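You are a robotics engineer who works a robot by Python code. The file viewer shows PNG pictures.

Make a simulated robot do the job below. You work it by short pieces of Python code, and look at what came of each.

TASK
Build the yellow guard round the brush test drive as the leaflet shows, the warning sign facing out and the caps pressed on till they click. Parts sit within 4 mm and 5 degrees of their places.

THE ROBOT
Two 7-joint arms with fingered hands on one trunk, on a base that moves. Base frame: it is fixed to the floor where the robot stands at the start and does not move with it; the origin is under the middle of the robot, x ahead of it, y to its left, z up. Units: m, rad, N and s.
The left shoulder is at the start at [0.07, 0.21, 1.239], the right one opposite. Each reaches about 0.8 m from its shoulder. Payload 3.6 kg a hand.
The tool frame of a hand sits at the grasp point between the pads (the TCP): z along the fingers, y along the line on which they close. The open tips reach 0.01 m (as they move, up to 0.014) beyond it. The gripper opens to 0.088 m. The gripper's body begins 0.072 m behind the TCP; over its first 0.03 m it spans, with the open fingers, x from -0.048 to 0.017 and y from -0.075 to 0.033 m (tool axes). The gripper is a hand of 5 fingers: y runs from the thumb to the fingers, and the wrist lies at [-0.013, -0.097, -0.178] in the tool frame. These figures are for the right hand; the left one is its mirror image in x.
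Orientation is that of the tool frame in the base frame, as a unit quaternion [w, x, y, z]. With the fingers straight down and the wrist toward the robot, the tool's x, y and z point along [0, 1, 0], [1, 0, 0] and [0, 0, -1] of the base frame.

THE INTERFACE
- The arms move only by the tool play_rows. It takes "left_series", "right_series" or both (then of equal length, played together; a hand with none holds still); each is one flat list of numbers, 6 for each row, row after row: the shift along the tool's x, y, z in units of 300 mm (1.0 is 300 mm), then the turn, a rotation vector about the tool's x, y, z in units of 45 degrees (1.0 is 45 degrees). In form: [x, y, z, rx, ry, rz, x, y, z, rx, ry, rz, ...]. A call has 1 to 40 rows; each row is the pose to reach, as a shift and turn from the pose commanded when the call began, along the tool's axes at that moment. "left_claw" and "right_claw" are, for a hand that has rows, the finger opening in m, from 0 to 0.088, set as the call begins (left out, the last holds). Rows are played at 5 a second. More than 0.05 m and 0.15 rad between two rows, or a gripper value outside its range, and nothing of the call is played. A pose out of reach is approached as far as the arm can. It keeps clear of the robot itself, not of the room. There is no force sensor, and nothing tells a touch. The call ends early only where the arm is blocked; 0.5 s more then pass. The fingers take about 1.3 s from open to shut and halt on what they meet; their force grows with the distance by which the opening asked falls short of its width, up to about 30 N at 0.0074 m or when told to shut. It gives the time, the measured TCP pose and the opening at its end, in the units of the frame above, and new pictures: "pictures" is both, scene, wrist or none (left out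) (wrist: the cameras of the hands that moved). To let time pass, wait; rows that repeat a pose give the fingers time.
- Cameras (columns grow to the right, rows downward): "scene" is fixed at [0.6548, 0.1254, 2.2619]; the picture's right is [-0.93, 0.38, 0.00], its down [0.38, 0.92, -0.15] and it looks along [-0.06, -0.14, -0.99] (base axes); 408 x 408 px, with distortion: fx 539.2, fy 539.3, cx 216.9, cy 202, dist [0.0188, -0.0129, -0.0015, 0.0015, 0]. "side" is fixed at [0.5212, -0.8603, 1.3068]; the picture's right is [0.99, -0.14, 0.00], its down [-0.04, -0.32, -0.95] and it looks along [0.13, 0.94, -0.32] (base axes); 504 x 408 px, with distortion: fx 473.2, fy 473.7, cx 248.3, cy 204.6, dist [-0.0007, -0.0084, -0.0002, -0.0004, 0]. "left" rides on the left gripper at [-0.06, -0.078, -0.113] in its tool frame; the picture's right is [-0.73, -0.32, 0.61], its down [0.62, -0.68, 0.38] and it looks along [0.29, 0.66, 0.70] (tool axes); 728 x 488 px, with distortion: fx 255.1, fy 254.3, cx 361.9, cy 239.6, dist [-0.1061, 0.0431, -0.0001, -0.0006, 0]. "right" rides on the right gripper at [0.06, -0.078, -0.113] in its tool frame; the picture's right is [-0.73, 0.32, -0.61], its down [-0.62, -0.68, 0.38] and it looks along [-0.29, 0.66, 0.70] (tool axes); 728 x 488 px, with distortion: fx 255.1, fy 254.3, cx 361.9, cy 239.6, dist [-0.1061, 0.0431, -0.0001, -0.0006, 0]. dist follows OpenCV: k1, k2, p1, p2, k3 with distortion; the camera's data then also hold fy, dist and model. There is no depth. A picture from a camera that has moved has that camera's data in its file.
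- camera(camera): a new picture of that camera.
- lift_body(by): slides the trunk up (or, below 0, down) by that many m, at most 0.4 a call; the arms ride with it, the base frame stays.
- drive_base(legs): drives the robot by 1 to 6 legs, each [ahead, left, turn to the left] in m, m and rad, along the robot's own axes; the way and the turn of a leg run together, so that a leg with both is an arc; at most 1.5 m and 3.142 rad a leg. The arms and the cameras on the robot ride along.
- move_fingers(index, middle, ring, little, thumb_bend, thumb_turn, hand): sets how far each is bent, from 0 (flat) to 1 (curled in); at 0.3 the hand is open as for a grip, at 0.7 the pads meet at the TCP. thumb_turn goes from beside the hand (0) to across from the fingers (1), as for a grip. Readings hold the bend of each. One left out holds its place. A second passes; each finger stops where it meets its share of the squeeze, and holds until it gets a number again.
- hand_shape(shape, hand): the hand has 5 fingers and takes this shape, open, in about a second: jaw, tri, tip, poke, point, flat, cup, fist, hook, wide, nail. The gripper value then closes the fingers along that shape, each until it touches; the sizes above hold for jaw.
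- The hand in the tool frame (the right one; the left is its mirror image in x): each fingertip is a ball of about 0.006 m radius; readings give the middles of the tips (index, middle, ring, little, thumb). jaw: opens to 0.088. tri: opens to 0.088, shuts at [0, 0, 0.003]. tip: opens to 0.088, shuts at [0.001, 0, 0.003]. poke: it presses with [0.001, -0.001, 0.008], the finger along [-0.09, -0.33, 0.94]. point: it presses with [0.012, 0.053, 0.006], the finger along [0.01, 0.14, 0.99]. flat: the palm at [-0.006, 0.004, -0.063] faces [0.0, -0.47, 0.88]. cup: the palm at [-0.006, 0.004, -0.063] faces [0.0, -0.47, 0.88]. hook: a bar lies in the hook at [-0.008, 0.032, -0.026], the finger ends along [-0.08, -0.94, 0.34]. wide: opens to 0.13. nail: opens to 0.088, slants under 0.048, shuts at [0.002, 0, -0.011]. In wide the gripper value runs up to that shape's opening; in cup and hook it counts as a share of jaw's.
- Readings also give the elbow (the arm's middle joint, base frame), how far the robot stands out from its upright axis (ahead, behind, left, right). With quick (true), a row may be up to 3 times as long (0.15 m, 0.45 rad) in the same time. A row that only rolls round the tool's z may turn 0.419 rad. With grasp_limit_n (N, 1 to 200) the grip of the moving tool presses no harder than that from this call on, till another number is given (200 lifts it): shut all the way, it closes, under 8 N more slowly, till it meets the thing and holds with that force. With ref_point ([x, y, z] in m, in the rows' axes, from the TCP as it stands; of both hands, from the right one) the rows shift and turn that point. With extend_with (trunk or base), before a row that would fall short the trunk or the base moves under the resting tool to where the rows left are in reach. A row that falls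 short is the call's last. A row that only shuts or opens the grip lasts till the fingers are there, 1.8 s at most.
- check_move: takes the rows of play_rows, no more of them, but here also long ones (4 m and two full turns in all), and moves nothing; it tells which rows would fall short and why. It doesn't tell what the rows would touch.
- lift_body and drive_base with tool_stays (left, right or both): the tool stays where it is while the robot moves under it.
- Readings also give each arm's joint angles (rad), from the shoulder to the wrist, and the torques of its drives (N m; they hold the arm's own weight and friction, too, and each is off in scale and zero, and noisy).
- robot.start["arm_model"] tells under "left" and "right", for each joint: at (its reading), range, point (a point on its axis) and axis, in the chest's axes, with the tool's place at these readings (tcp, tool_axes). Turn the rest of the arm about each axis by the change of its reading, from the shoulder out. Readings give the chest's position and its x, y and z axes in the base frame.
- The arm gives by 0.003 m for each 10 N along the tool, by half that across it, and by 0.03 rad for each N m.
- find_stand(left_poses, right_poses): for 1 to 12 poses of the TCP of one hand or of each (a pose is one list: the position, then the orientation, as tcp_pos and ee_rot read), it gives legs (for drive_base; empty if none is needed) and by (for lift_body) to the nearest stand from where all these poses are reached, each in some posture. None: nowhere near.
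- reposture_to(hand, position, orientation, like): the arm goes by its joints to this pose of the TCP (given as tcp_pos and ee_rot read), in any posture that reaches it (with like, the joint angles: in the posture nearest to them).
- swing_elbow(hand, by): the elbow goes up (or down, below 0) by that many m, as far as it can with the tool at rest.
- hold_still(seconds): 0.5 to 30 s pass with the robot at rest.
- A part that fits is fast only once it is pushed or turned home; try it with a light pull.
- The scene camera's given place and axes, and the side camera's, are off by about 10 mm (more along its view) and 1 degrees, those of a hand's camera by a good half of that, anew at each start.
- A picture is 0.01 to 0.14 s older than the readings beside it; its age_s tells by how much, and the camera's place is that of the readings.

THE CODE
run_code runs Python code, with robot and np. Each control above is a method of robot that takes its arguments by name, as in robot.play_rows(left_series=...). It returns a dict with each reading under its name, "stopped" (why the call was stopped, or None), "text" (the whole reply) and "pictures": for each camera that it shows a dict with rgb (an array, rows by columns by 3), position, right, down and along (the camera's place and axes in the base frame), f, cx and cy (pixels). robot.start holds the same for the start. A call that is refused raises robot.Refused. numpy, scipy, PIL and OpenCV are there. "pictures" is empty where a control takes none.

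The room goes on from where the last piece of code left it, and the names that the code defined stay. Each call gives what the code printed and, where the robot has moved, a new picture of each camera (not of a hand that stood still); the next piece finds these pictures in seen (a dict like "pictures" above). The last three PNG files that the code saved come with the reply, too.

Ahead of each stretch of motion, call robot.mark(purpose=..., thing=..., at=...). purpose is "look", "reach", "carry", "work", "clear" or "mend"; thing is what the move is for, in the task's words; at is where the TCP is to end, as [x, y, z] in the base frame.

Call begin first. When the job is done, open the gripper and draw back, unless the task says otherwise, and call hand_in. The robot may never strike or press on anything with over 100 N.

Request:
begin()

```text
The code runs in /workdir/runs/start0.
clock: 0.0
left_tcp_pos: [0.5325, 0.1883, 1.1629]
left_ee_rot: [0.0, 0.706, 0.708, 0.0]
left_finger_gap: 0.0877
left_shape: jaw
left_bend: [0.3, 0.3, 0.3, 0.3, 0.3, 0.97]
left_fingertips: [[-0.0042, 0.0489, 0.002], [0.0091, 0.0494, 0.0025], [0.0228, 0.0498, -0.0011], [0.0357, 0.0478, -0.0163], [-0.0002, -0.0503, 0.0014]]
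left_joint angles: [1.803, 0.929, -1.518, 1.976, 1.229, -1.412, 1.068]
left_joint torques: [11.45, -2.01, 5.82, -0.83, -0.43, 0.21, 0.05]
left_elbow: [0.2706, 0.4401, 1.2883]
right_tcp_pos: [0.5024, -0.3076, 1.1419]
right_ee_rot: [-0.001, 0.707, 0.707, 0.0]
right_finger_gap: 0.0877
right_shape: jaw
right_bend: [0.3, 0.3, 0.3, 0.3, 0.3, 0.97]
right_fingertips: [[0.0049, 0.0492, 0.0023], [-0.0094, 0.0498, 0.0034], [-0.0235, 0.0504, 0.0003], [-0.0363, 0.0479, -0.0157], [0.0004, -0.0505, 0.0008]]
right_joint angles: [-0.347, 2.169, 0.321, 2.054, 1.525, -0.764, 0.897]
right_joint torques: [8.21, 4.6, 4.42, -1.95, -0.22, 0.32, 0.11]
right_elbow: [0.1539, -0.4611, 1.4003]
trunk travel left (down, up): [-0.775, 0.165]
robot x, y, heading: [0.0033, 0.0033, 0.001]
stands out: [0.598, 0.267, 0.503, 0.538]
chest position: [0.0024, -0.0016, 1.238]
chest axes: [[1.0, 0.0, -0.0025], [0.0, 1.0, 0.0003], [0.0025, -0.0003, 1.0]]
at 0 s; pictures: scene, right, left, side
```

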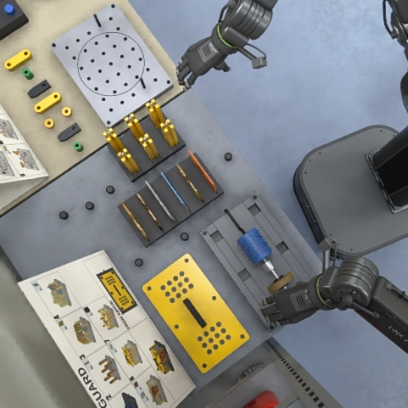

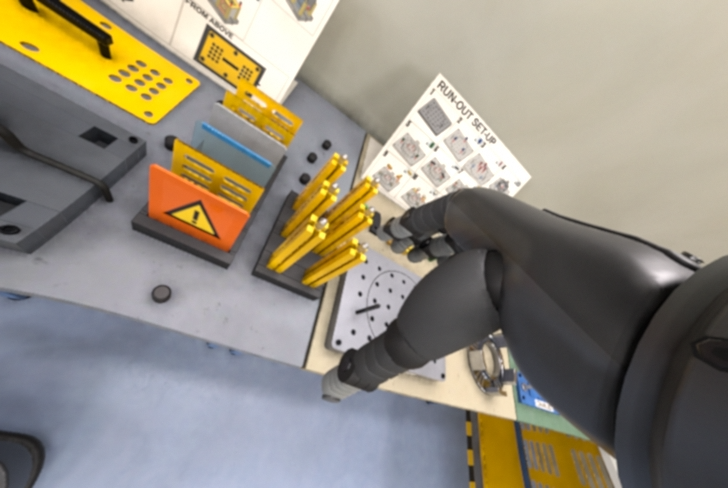

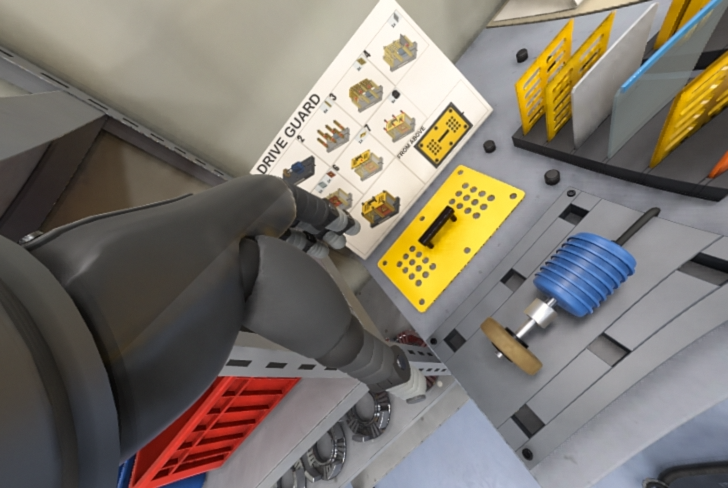

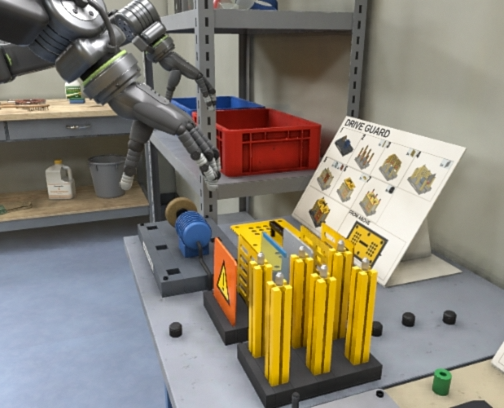

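```python
import numpy as np, cv2, json
from PIL import Image
print(robot.start.keys())
P=robot.start['pictures']
for k,v in P.items():
    print(k,{a:(b if a!='rgb' else b.shape) for a,b in v.items()})
    Image.fromarray(v['rgb']).save(f's0_{k}.png')
def crop(im,box,s,name):
    x0,y0,x1,y1=box
    c=im[y0:y1,x0:x1]
    c=cv2.resize(c,None,fx=s,fy=s,interpolation=cv2.INTER_CUBIC)
    Image.fromarray(c).save(name)
crop(P['scene']['rgb'],(0,0,408,408),3,'a.png')
crop(P['left']['rgb'],(240,0,520,280),4,'b.png')
crop(P['side']['rgb'],(120,100,504,408),3,'c.png')
print(json.dumps(robot.start['arm_model'],default=lambda x:np.asarray(x).tolist()))
```

```text
dict_keys(['stopped', 'text', 'clock', 'left_tcp_pos', 'left_ee_rot', 'left_finger_gap', 'left_shape', 'left_bend', 'left_fingertips', 'left_joint angles', 'left_joint torques', 'left_elbow', 'right_tcp_pos', 'right_ee_rot', 'right_finger_gap', 'right_shape', 'right_bend', 'right_fingertips', 'right_joint angles', 'right_joint torques', 'right_elbow', 'trunk travel left (down, up)', 'robot x, y, heading', 'stands out', 'chest position', 'chest axes', 'pictures', 'arm_model'])
scene {'position': array([0.6548, 0.1254, 2.2619]), 'right': array([-0.9252,  0.3795,  0.    ]), 'down': array([ 0.3753,  0.915 , -0.1477]), 'along': array([-0.056 , -0.1366, -0.989 ]), 'f': 539.2, 'cx': 216.9, 'cy': 202.0, 'fy': 539.3, 'dist': array([ 0.0188, -0.0129, -0.0015,  0.0015,  0.    ]), 'model': 'radial', 'age_s': 0.076, 'rgb': (408, 408, 3)}
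right {'position': array([ 0.4256, -0.2496,  1.2557]), 'right': array([ 0.3243, -0.7265,  0.6059]), 'down': array([-0.681 , -0.6238, -0.3834]), 'along': array([ 0.6566, -0.2882, -0.6971]), 'f': 255.1, 'cx': 361.9, 'cy': 239.6, 'fy': 254.3, 'dist': array([-1.061e-01,  4.310e-02, -1.000e-04, -6.000e-04,  0.000e+00]), 'model': 'radial', 'age_s': 0.04, 'rgb': (488, 728, 3)}
left {'position': array([0.456 , 0.1297, 1.2755]), 'right': array([-0.3232, -0.7253, -0.6079]), 'down': array([-0.6812,  0.6241, -0.3825]), 'along': array([ 0.6568,  0.2905, -0.6958]), 'f': 255.1, 'cx': 361.9, 'cy': 239.6, 'fy': 254.3, 'dist': array([-1.061e-01,  4.310e-02, -1.000e-04, -6.000e-04,  0.000e+00]), 'model': 'radial', 'age_s': 0.015, 'rgb': (488, 728, 3)}
side {'position': array([ 0.5212, -0.8603,  1.3068]), 'right': array([ 0.9906, -0.1368,  0.    ]), 'down': array([-0.0441, -0.3195, -0.9466]), 'along': array([ 0.1295,  0.9377, -0.3225]), 'f': 473.2, 'cx': 248.3, 'cy': 204.6, 'fy': 473.7, 'dist': array([-0.0007, -0.0084, -0.0002, -0.0004,  0.    ]), 'model': 'radial', 'age_s': 0.088, 'rgb': (408, 504, 3)}
{"left": {"at": [1.80223, 0.92869, -1.51826, 1.97536, 1.22924, -1.41267, 1.06727], "range": [[-1.15192, 2.96706], [-0.40143, 2.56563], [-2.56563, 2.56563], [0.03491, 2.51327], [-2.86234, 2.86234], [-1.41372, 1.41372], [-3.00197, 3.00197]], "point": [[0.0669, 0.1427, 0.0003], [0.0669, 0.2106, 0.0003], [0.1205, 0.2844, 0.013], [0.2679, 0.4389, 0.0497], [0.3365, 0.3729, 0.0713], [0.4305, 0.2016, 0.1035], [0.4637, 0.2016, 0.0598]], "axis": [[0.0, -1.0, 0.0003], [-0.2318, 0.0003, 0.9728], [-0.5825, -0.8009, -0.1386], [0.2724, -0.0317, -0.9617], [-0.4746, 0.865, -0.163], [-0.6974, -0.4825, -0.5299], [-0.6051, 0.0001, 0.7962]], "slides": [false, false, false, false, false, false, false], "tcp": [0.5281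, 0.189, -0.0739], "tool_axes": [[0.0, 1.0, -0.0002], [1.0, 0.0, 0.0041], [0.0041, -0.0002, -1.0]]}, "right": {"at": [-0.3468, 2.16944, 0.32114, 2.05478, 1.52542, -0.76515, 0.89727], "range": [[-1.15192, 2.96706], [-0.40143, 2.56563], [-2.56563, 2.56563], [0.03491, 2.51327], [-2.86234, 2.86234], [-1.41372, 1.41372], [-3.00197, 3.00197]], "point": [[0.0669, -0.142, 0.0004], [0.0669, -0.2099, 0.0004], [0.0844, -0.286, 0.0492], [0.1538, -0.4581, 0.161], [0.2447, -0.4265, 0.1445], [0.3991, -0.3193, 0.0825], [0.4324, -0.3192, 0.0387]], "axis": [[0.0, -1.0, 0.0003], [-0.9413, 0.0001, 0.3375], [0.1901, -0.826, 0.5306], [-0.0327, 0.5349, 0.8443], [0.7801, 0.5417, -0.313], [0.6227, -0.6235, 0.4728], [0.6049, 0.0002, -0.7963]], "slides": [false, false, false, false, false, false, false], "tcp": [0.4967, -0.3066, -0.095], "tool_axes": [[-0.0005, 1.0, -0.0001], [1.0, 0.0005, 0.0038], [0.0038, -0.0001, -1.0]]}}
at 0 s; pictures: a.png, b.png, c.png
```

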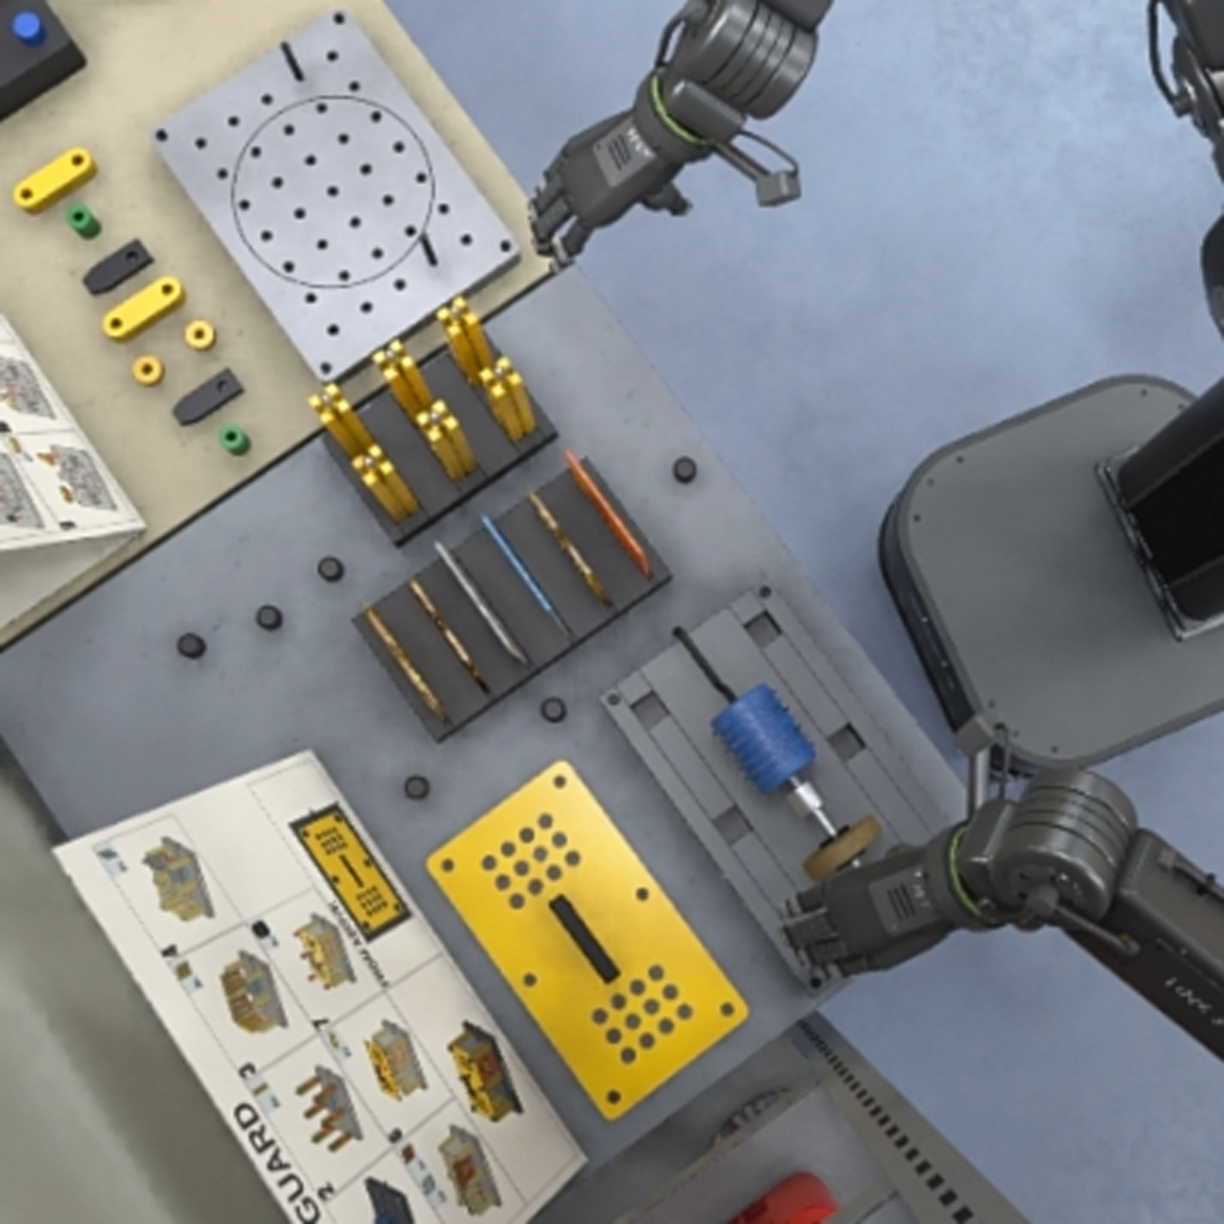

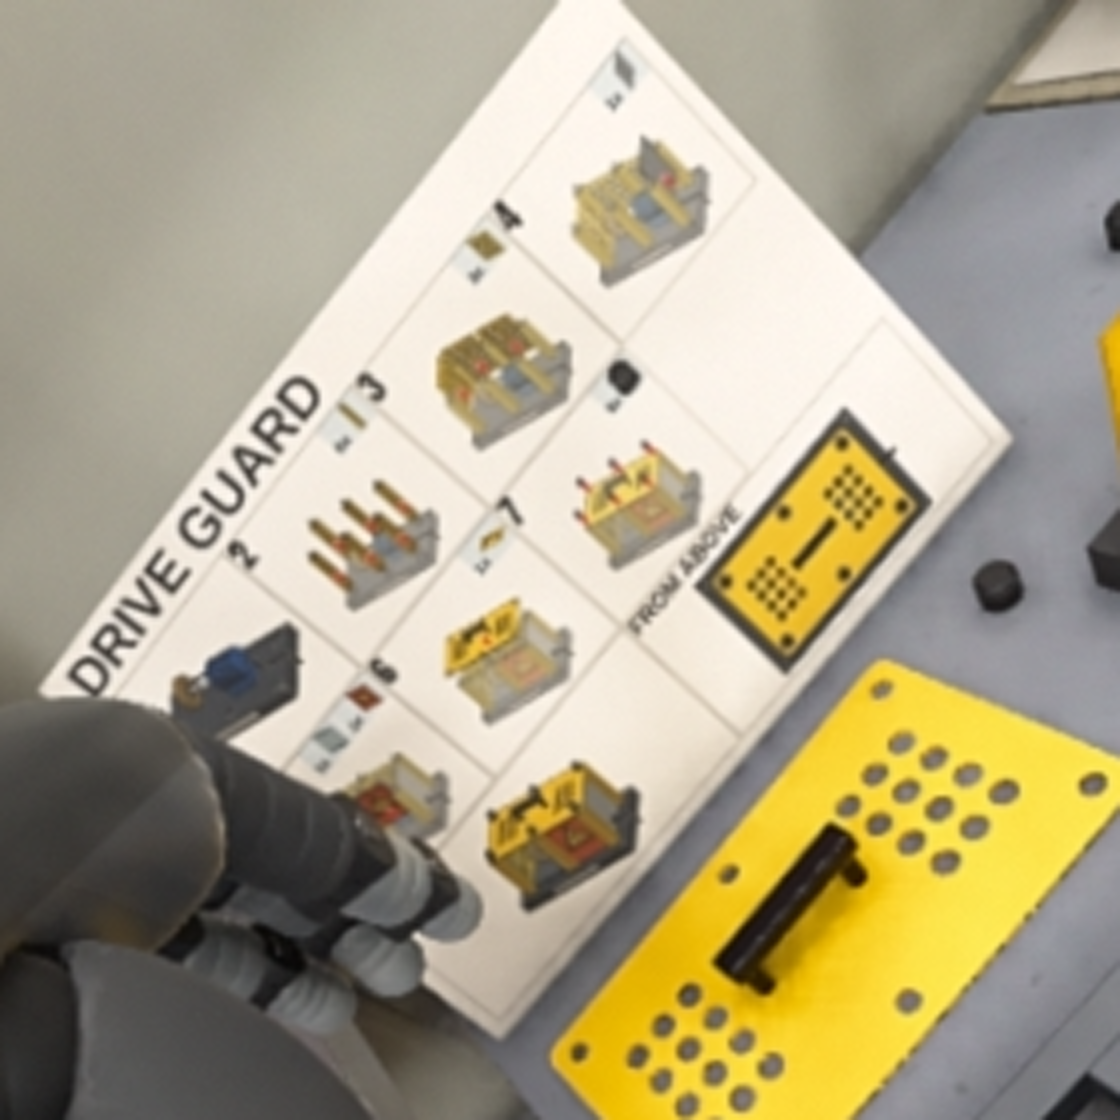

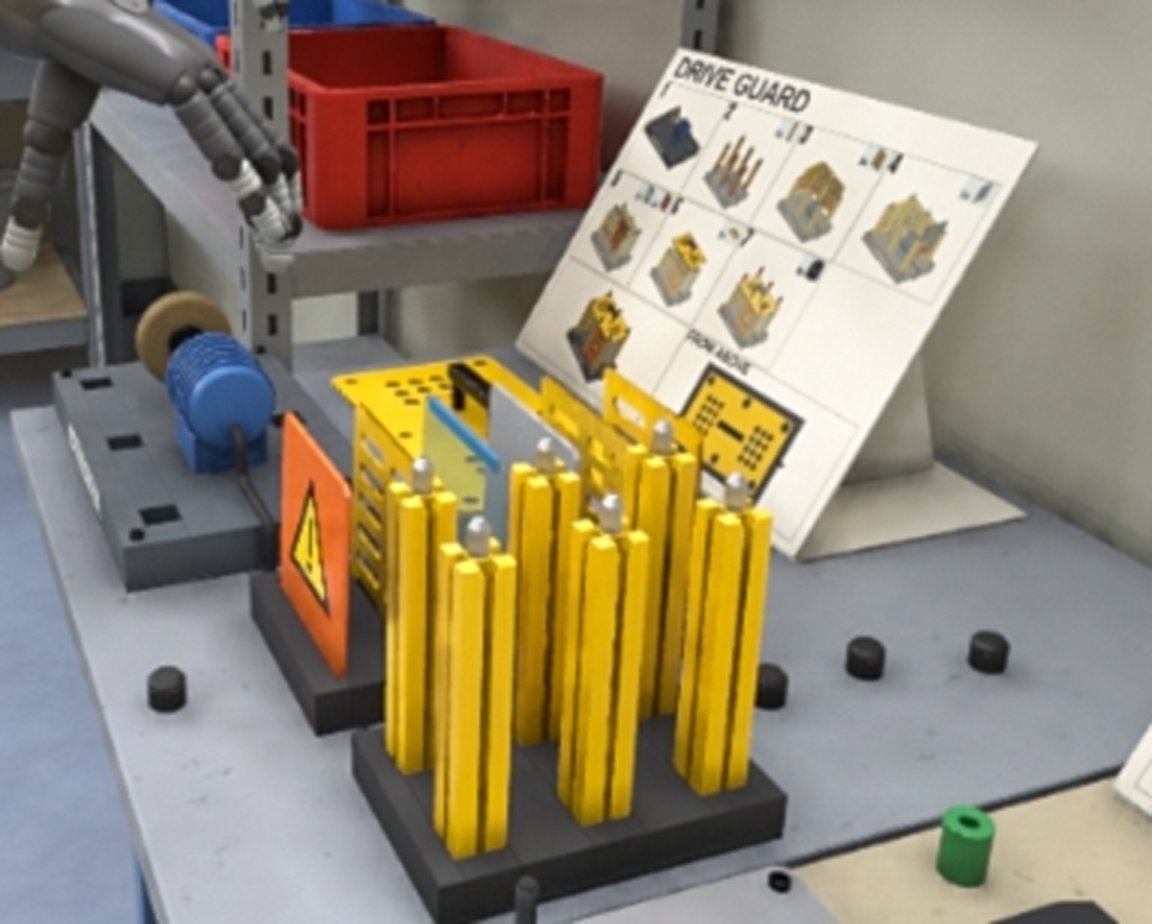

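```python
from scipy.spatial.transform import Rotation as Rot
from scipy.optimize import least_squares
def Kd(c): return np.array([[c['f'],0,c['cx']],[0,c['fy'],c['cy']],[0,0,1.]]),np.array(c['dist'],float)
def Rc(c):
    R=np.array([c['right'],c['down'],c['along']],float).T
    u,s,vt=np.linalg.svd(R); return u@vt
def proj(c,X):
    X=np.atleast_2d(np.array(X,float)); K,d=Kd(c)
    Y=(X-np.array(c['position']))@Rc(c)
    x=Y[:,0]/Y[:,2]; y=Y[:,1]/Y[:,2]; r2=x*x+y*y
    f=1+d[0]*r2+d[1]*r2*r2+d[4]*r2**3
    xd=x*f+2*d[2]*x*y+d[3]*(r2+2*x*x); yd=y*f+d[2]*(r2+2*y*y)+2*d[3]*x*y
    return np.c_[K[0,0]*xd+K[0,2],K[1,1]*yd+K[1,2]]
def ray(c,uv):
    K,d=Kd(c); uv=np.atleast_2d(np.array(uv,float))
    n=cv2.undistortPointsIter(uv.reshape(-1,1,2),K,d,None,None,(3,100,1e-10)).reshape(-1,2)
    v=np.c_[n,np.ones(len(n))]@Rc(c).T
    return v/np.linalg.norm(v,axis=1)[:,None]
def onz(c,uv,z):
    v=ray(c,uv); p=np.array(c['position']); return p+v*((z-p[2])/v[:,2])[:,None]
def tri(obs):
    A=np.zeros((3,3)); b=np.zeros(3)
    for c,uv in obs:
        v=ray(c,uv)[0]; M=np.eye(3)-np.outer(v,v); A+=M; b+=M@np.array(c['position'])
    X=np.linalg.solve(A,b)
    return X,[np.round(proj(c,X)[0]-np.array(uv),1) for c,uv in obs]
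def rect(c,O,U,V,nu,nv):
    uu,vv=np.meshgrid(np.linspace(0,1,nu),np.linspace(0,1,nv))
    X=np.array(O)+uu[...,None]*np.array(U)+vv[...,None]*np.array(V)
    p=proj(c,X.reshape(-1,3)).reshape(nv,nu,2).astype(np.float32)
    return cv2.remap(c['rgb'],p[...,0],p[...,1],cv2.INTER_CUBIC)
np.set_printoptions(precision=4,suppress=True,linewidth=150)
def cz(p,box,s): return ((p[0]+.5)/s-.5+box[0],(p[1]+.5)/s-.5+box[1])
sc=lambda *p:cz(p,(0,0),3); lf=lambda *p:cz(p,(240,0),4); sd=lambda *p:cz(p,(120,100),3)
# leaflet corners
TR,e=tri([(P['scene'],sc(53,847)),(P['side'],sd(1038,143))]);print(TR,e)
BR,e=tri([(P['scene'],sc(310,750)),(P['side'],sd(795,558)),(P['left'],lf(1013,438))]);print(BR,e)
BL,e=tri([(P['scene'],sc(587,1160)),(P['side'],sd(516,345)),(P['left'],lf(502,1038))]);print(BL,e)
TL,e=tri([(P['side'],sd(680,47)),(P['left'],lf(38,692))]);print(TL,e)
def hrect(c,pts,W,H):
    # pts TL,TR,BR,BL pixel
    n=ray(c,pts)@Rc(c); n=n[:,:2]/n[:,2:]
    Hm=cv2.getPerspectiveTransform(np.float32([[0,0],[W,0],[W,H],[0,H]]),np.float32(n))
    uu,vv=np.meshgrid(np.arange(W),np.arange(H))
    q=np.stack([uu,vv,np.ones_like(uu)],-1).reshape(-1,3)@Hm.T
    q=q/q[:,2:]
    X=q@Rc(c).T+np.array(c['position'])
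    p=proj(c,X).reshape(H,W,2).astype(np.float32)
    return cv2.remap(c['rgb'],p[...,0],p[...,1],cv2.INTER_LANCZOS4)
TRl=proj(P['left'],TR)[0]; print(TRl)
Image.fromarray(hrect(P['left'],[lf(38,692),lf(588,-32),lf(1013,438),lf(502,1038)],1400,1050)).save('a.png')
Image.fromarray(hrect(P['side'],[sd(680,47),sd(1038,143),sd(795,558),sd(516,345)],1400,1050)).save('b.png')
Image.fromarray(hrect(P['scene'],[proj(P['scene'],TL)[0],sc(53,847),sc(310,750),sc(587,1160)],1400,1050)).save('c.png')
```

```text
[ 1.047  -0.0372  1.118 ] [array([-2.8, -0.3]), array([-3.1,  0.8])]
[ 0.8944 -0.0796  0.8584] [array([-1.2, -5.6]), array([-2. ,  0.1]), array([-6.9,  3.8])]
[0.804  0.3318 0.8573] [array([-2.1, -3.9]), array([-0.8,  1.6]), array([-5.4,  2. ])]
[0.9499 0.3547 1.1218] [array([-0.6,  1.7]), array([-2. , -1.4])]
[375.4702   2.6668]
at 0 s; pictures: a.png, b.png, c.png
```

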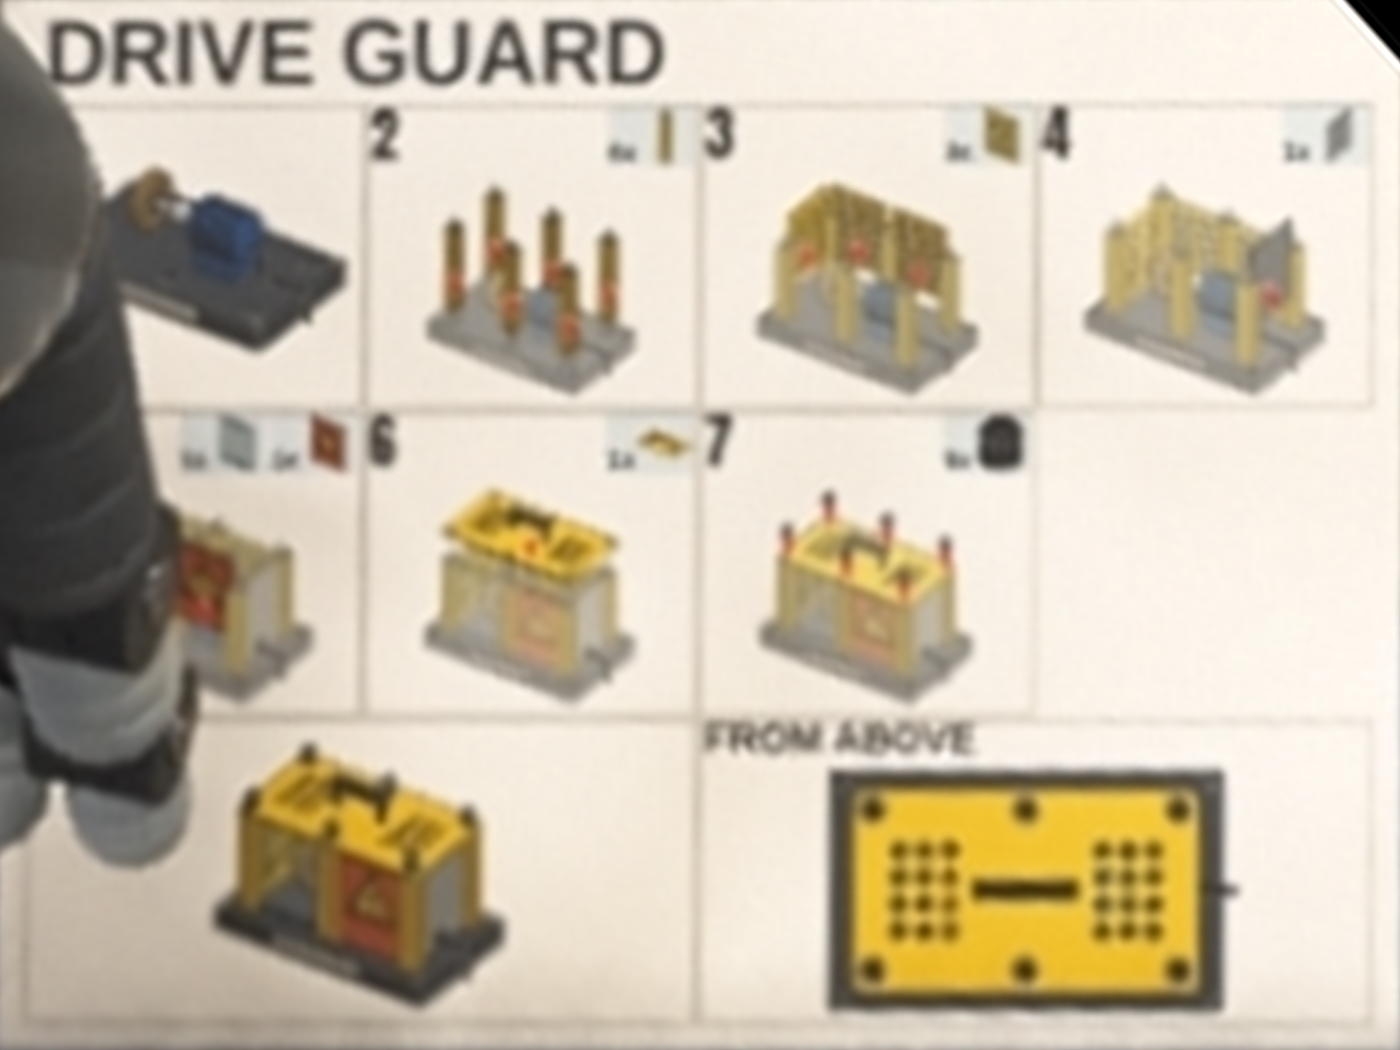

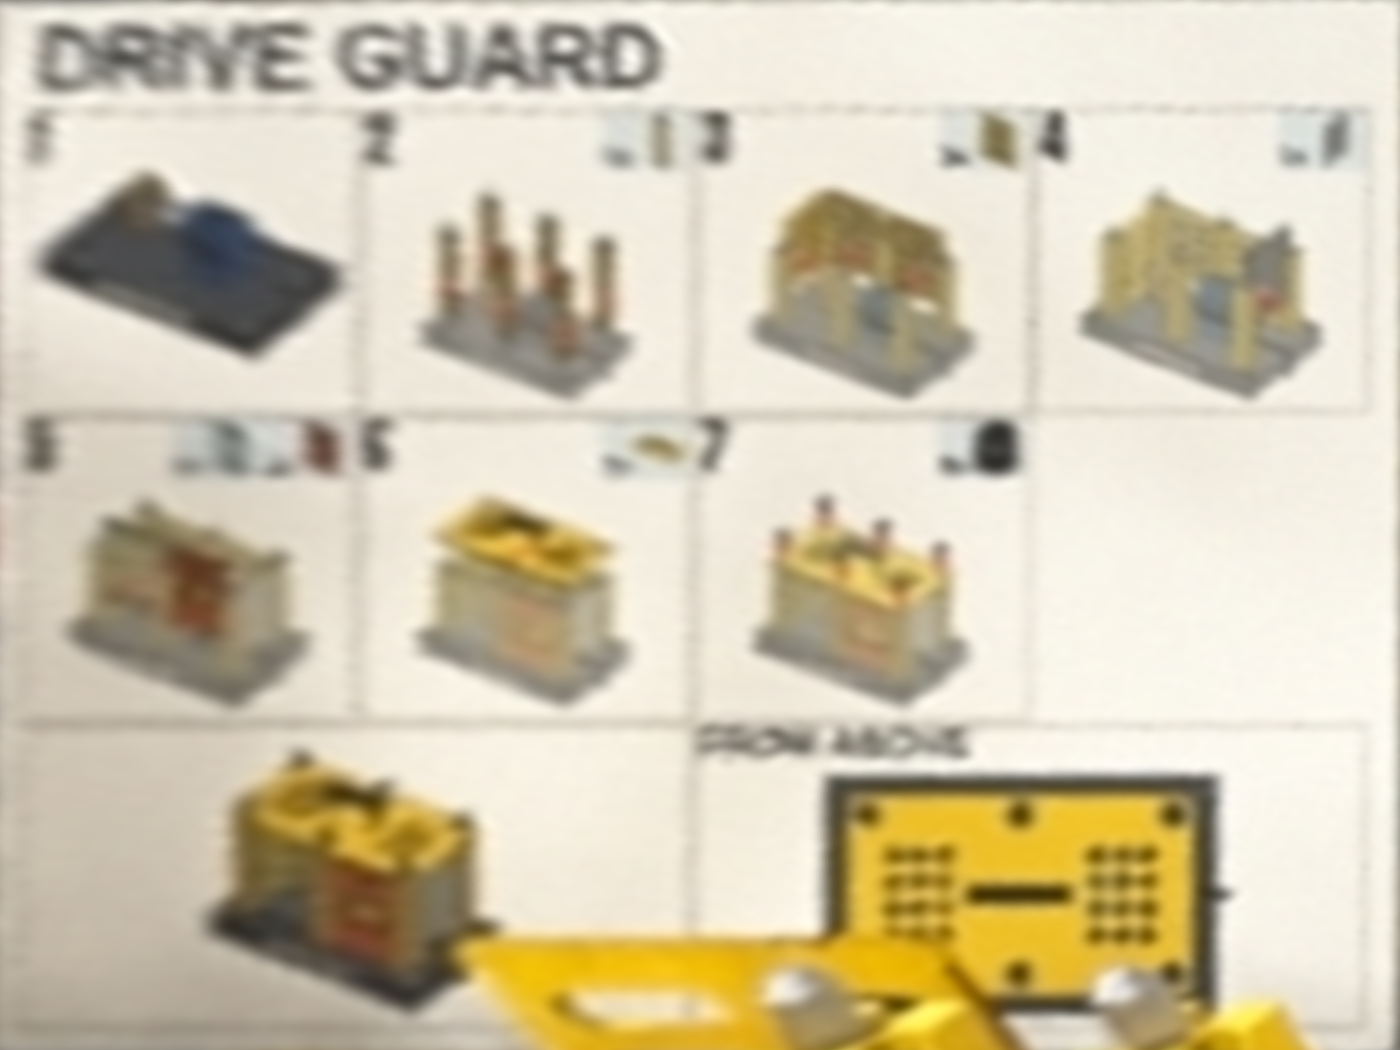

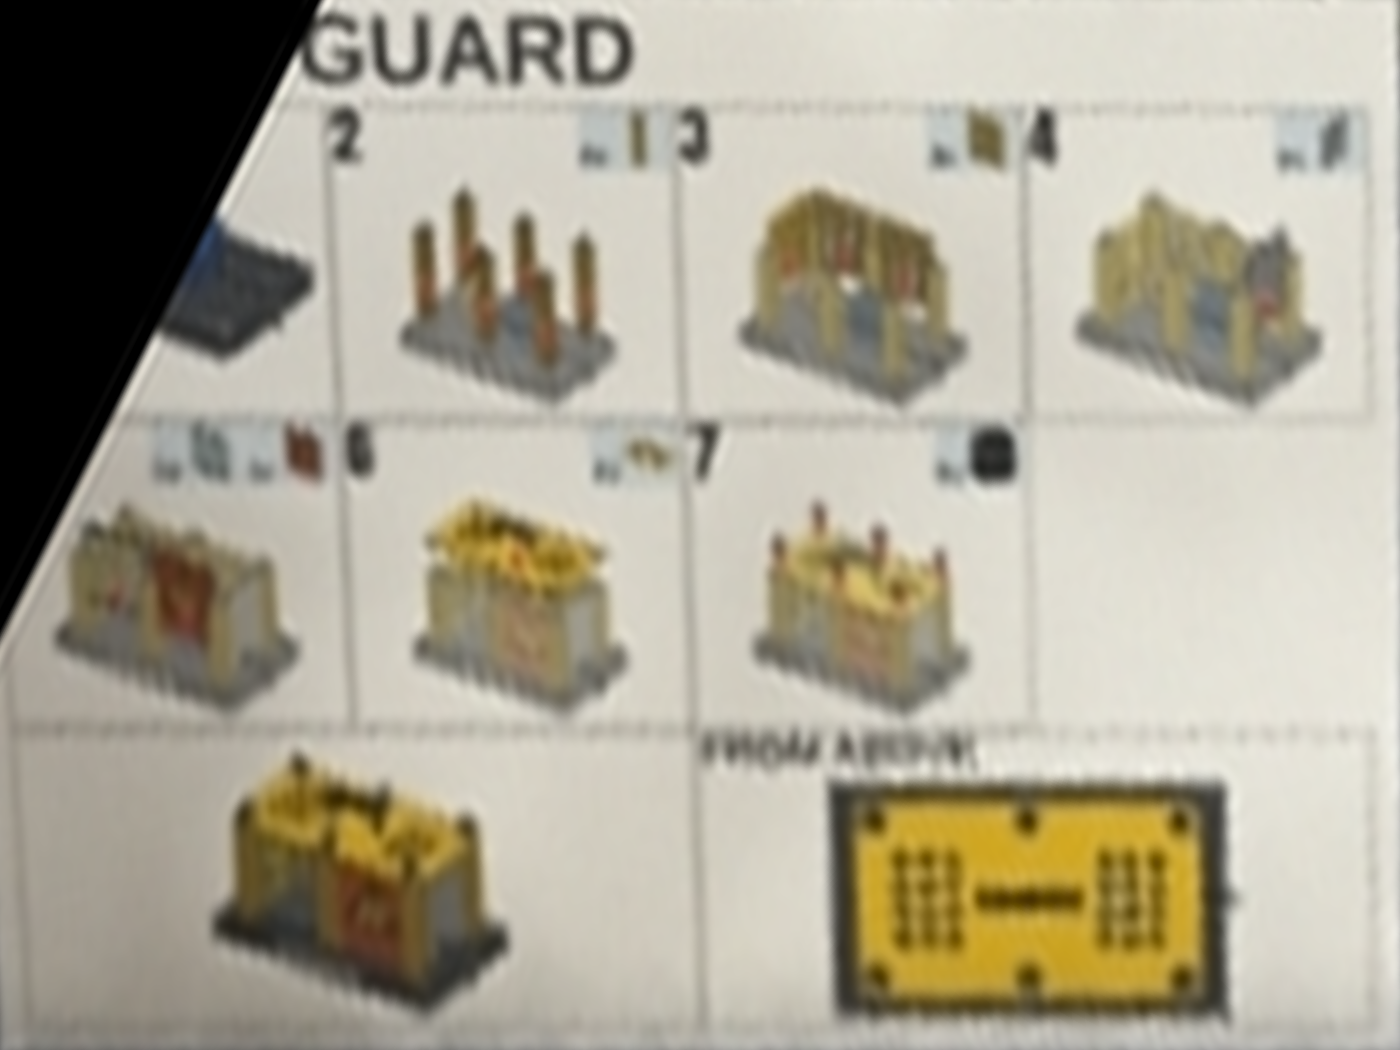

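```python
crop(P['right']['rgb'],(120,70,420,320),5,'a.png')
crop(P['left']['rgb'],(410,160,728,488),4,'b.png')
crop(P['left']['rgb'],(468,0,728,220),5,'c.png')
```

```text
at 0 s; pictures: a.png, b.png, c.png
```

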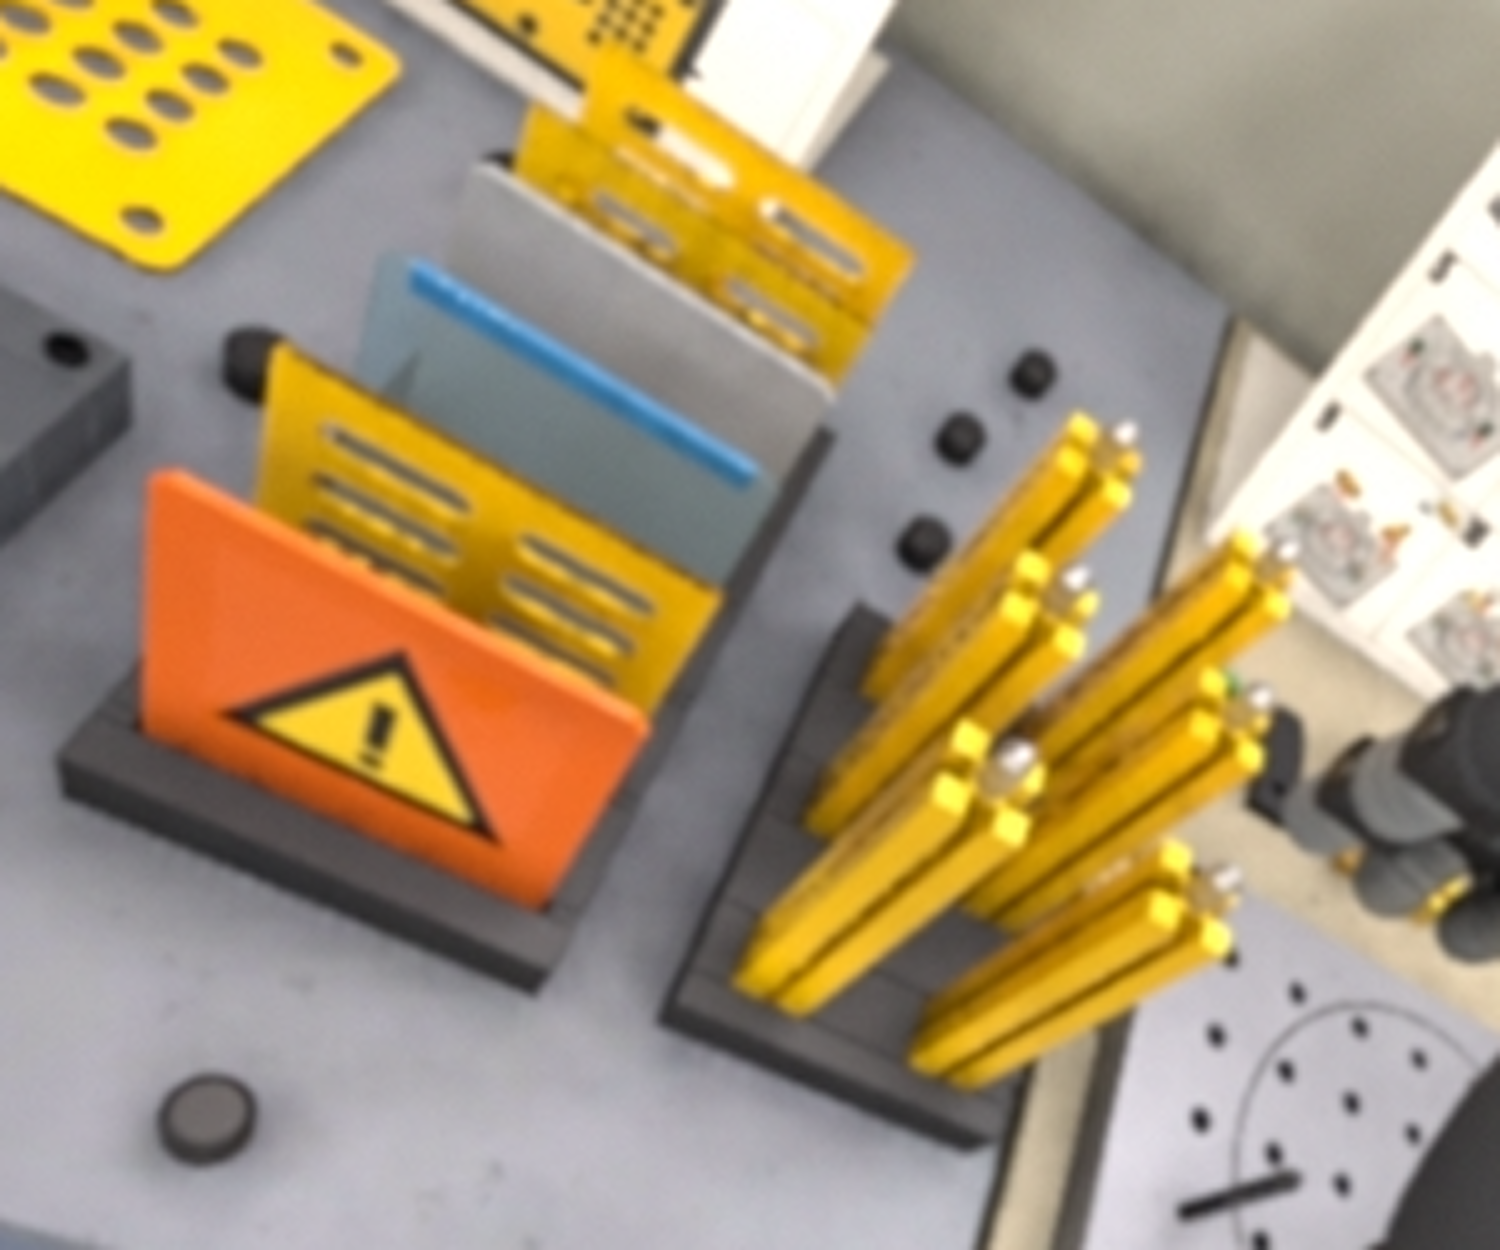

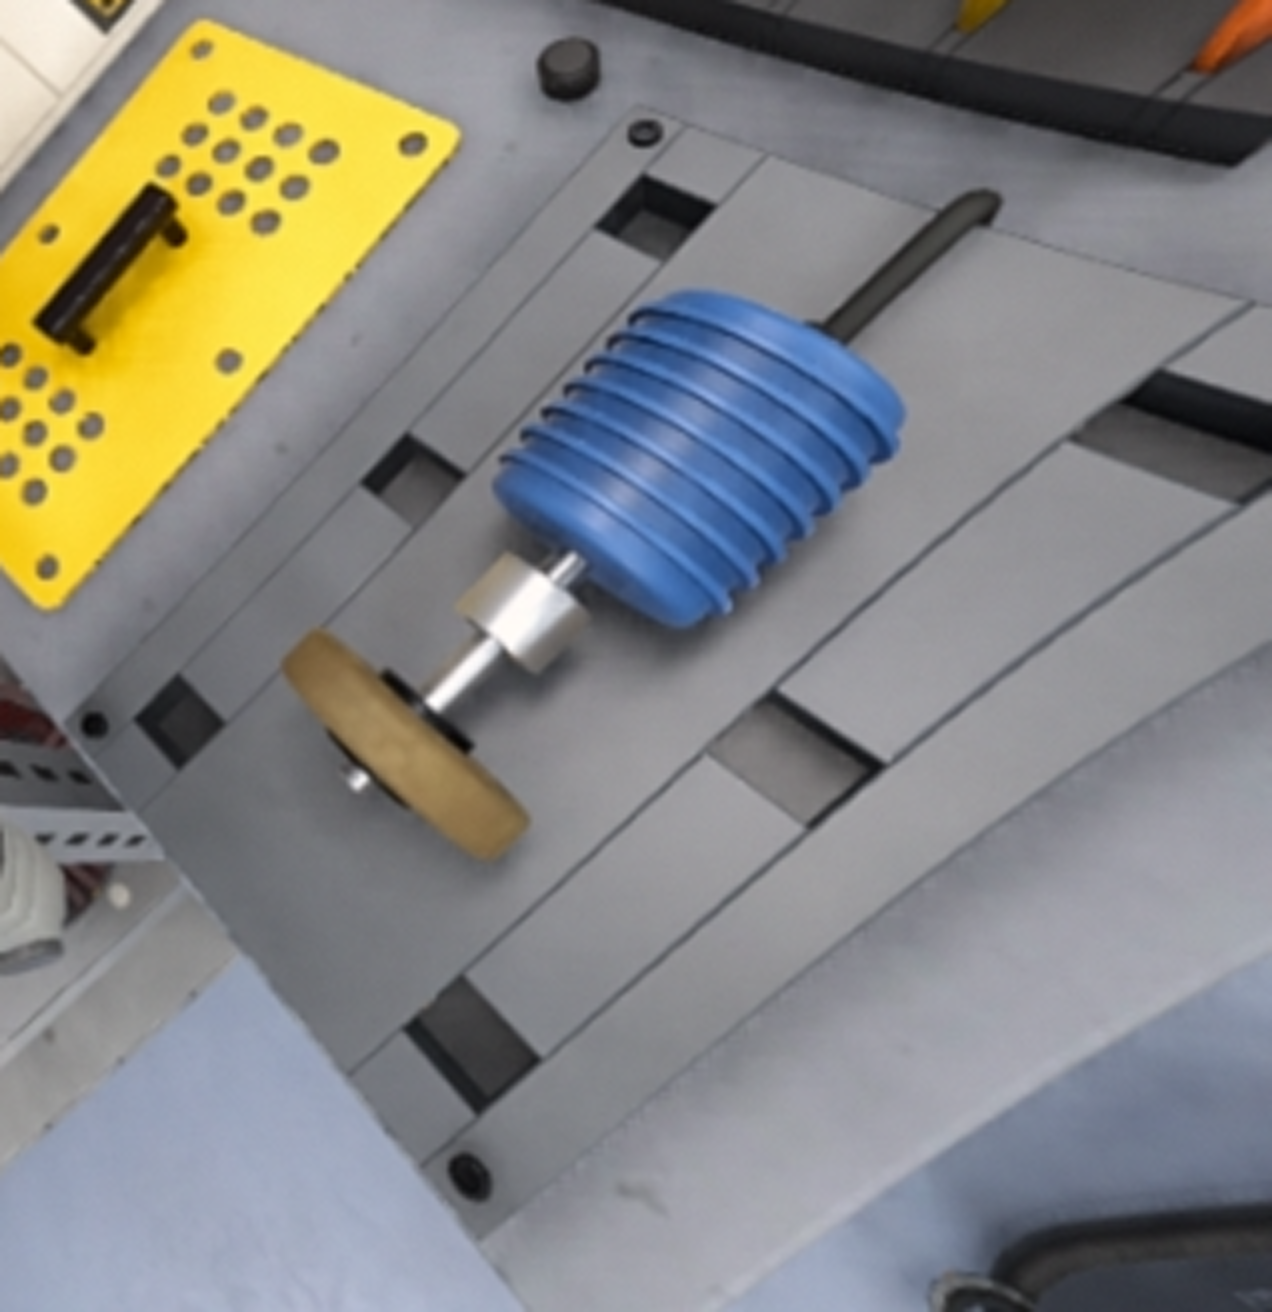

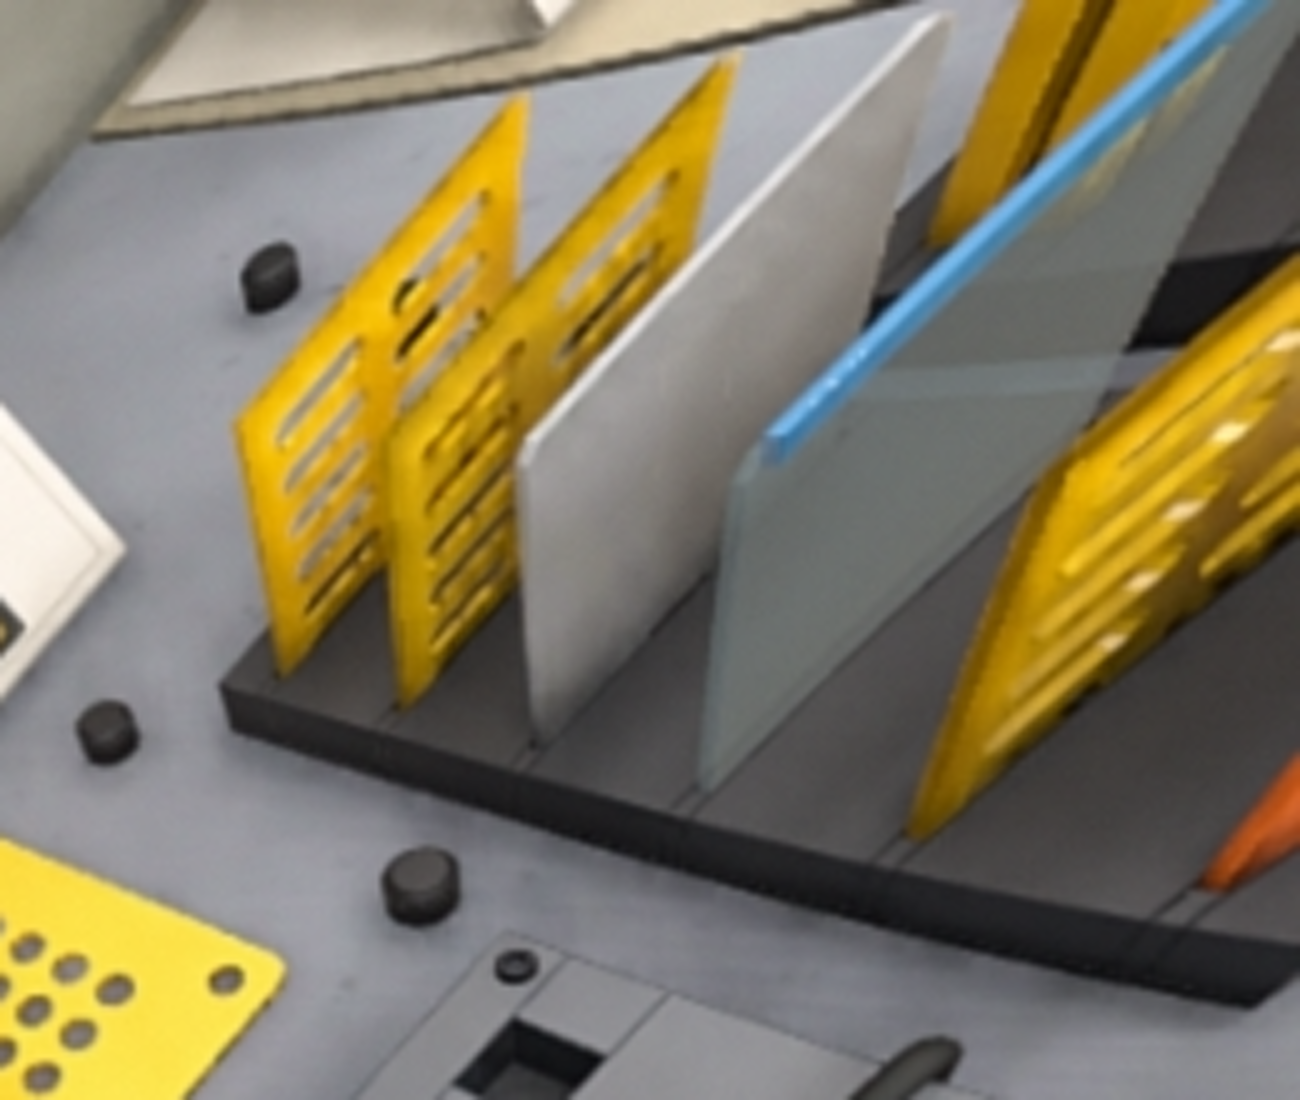

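```python
crop(P['scene']['rgb'],(90,85,240,255),8,'a.png')
crop(P['scene']['rgb'],(130,185,310,385),7,'b.png')
crop(P['right']['rgb'],(0,0,220,270),5,'c.png')
```

```text
at 0 s; pictures: a.png, b.png, c.png
```

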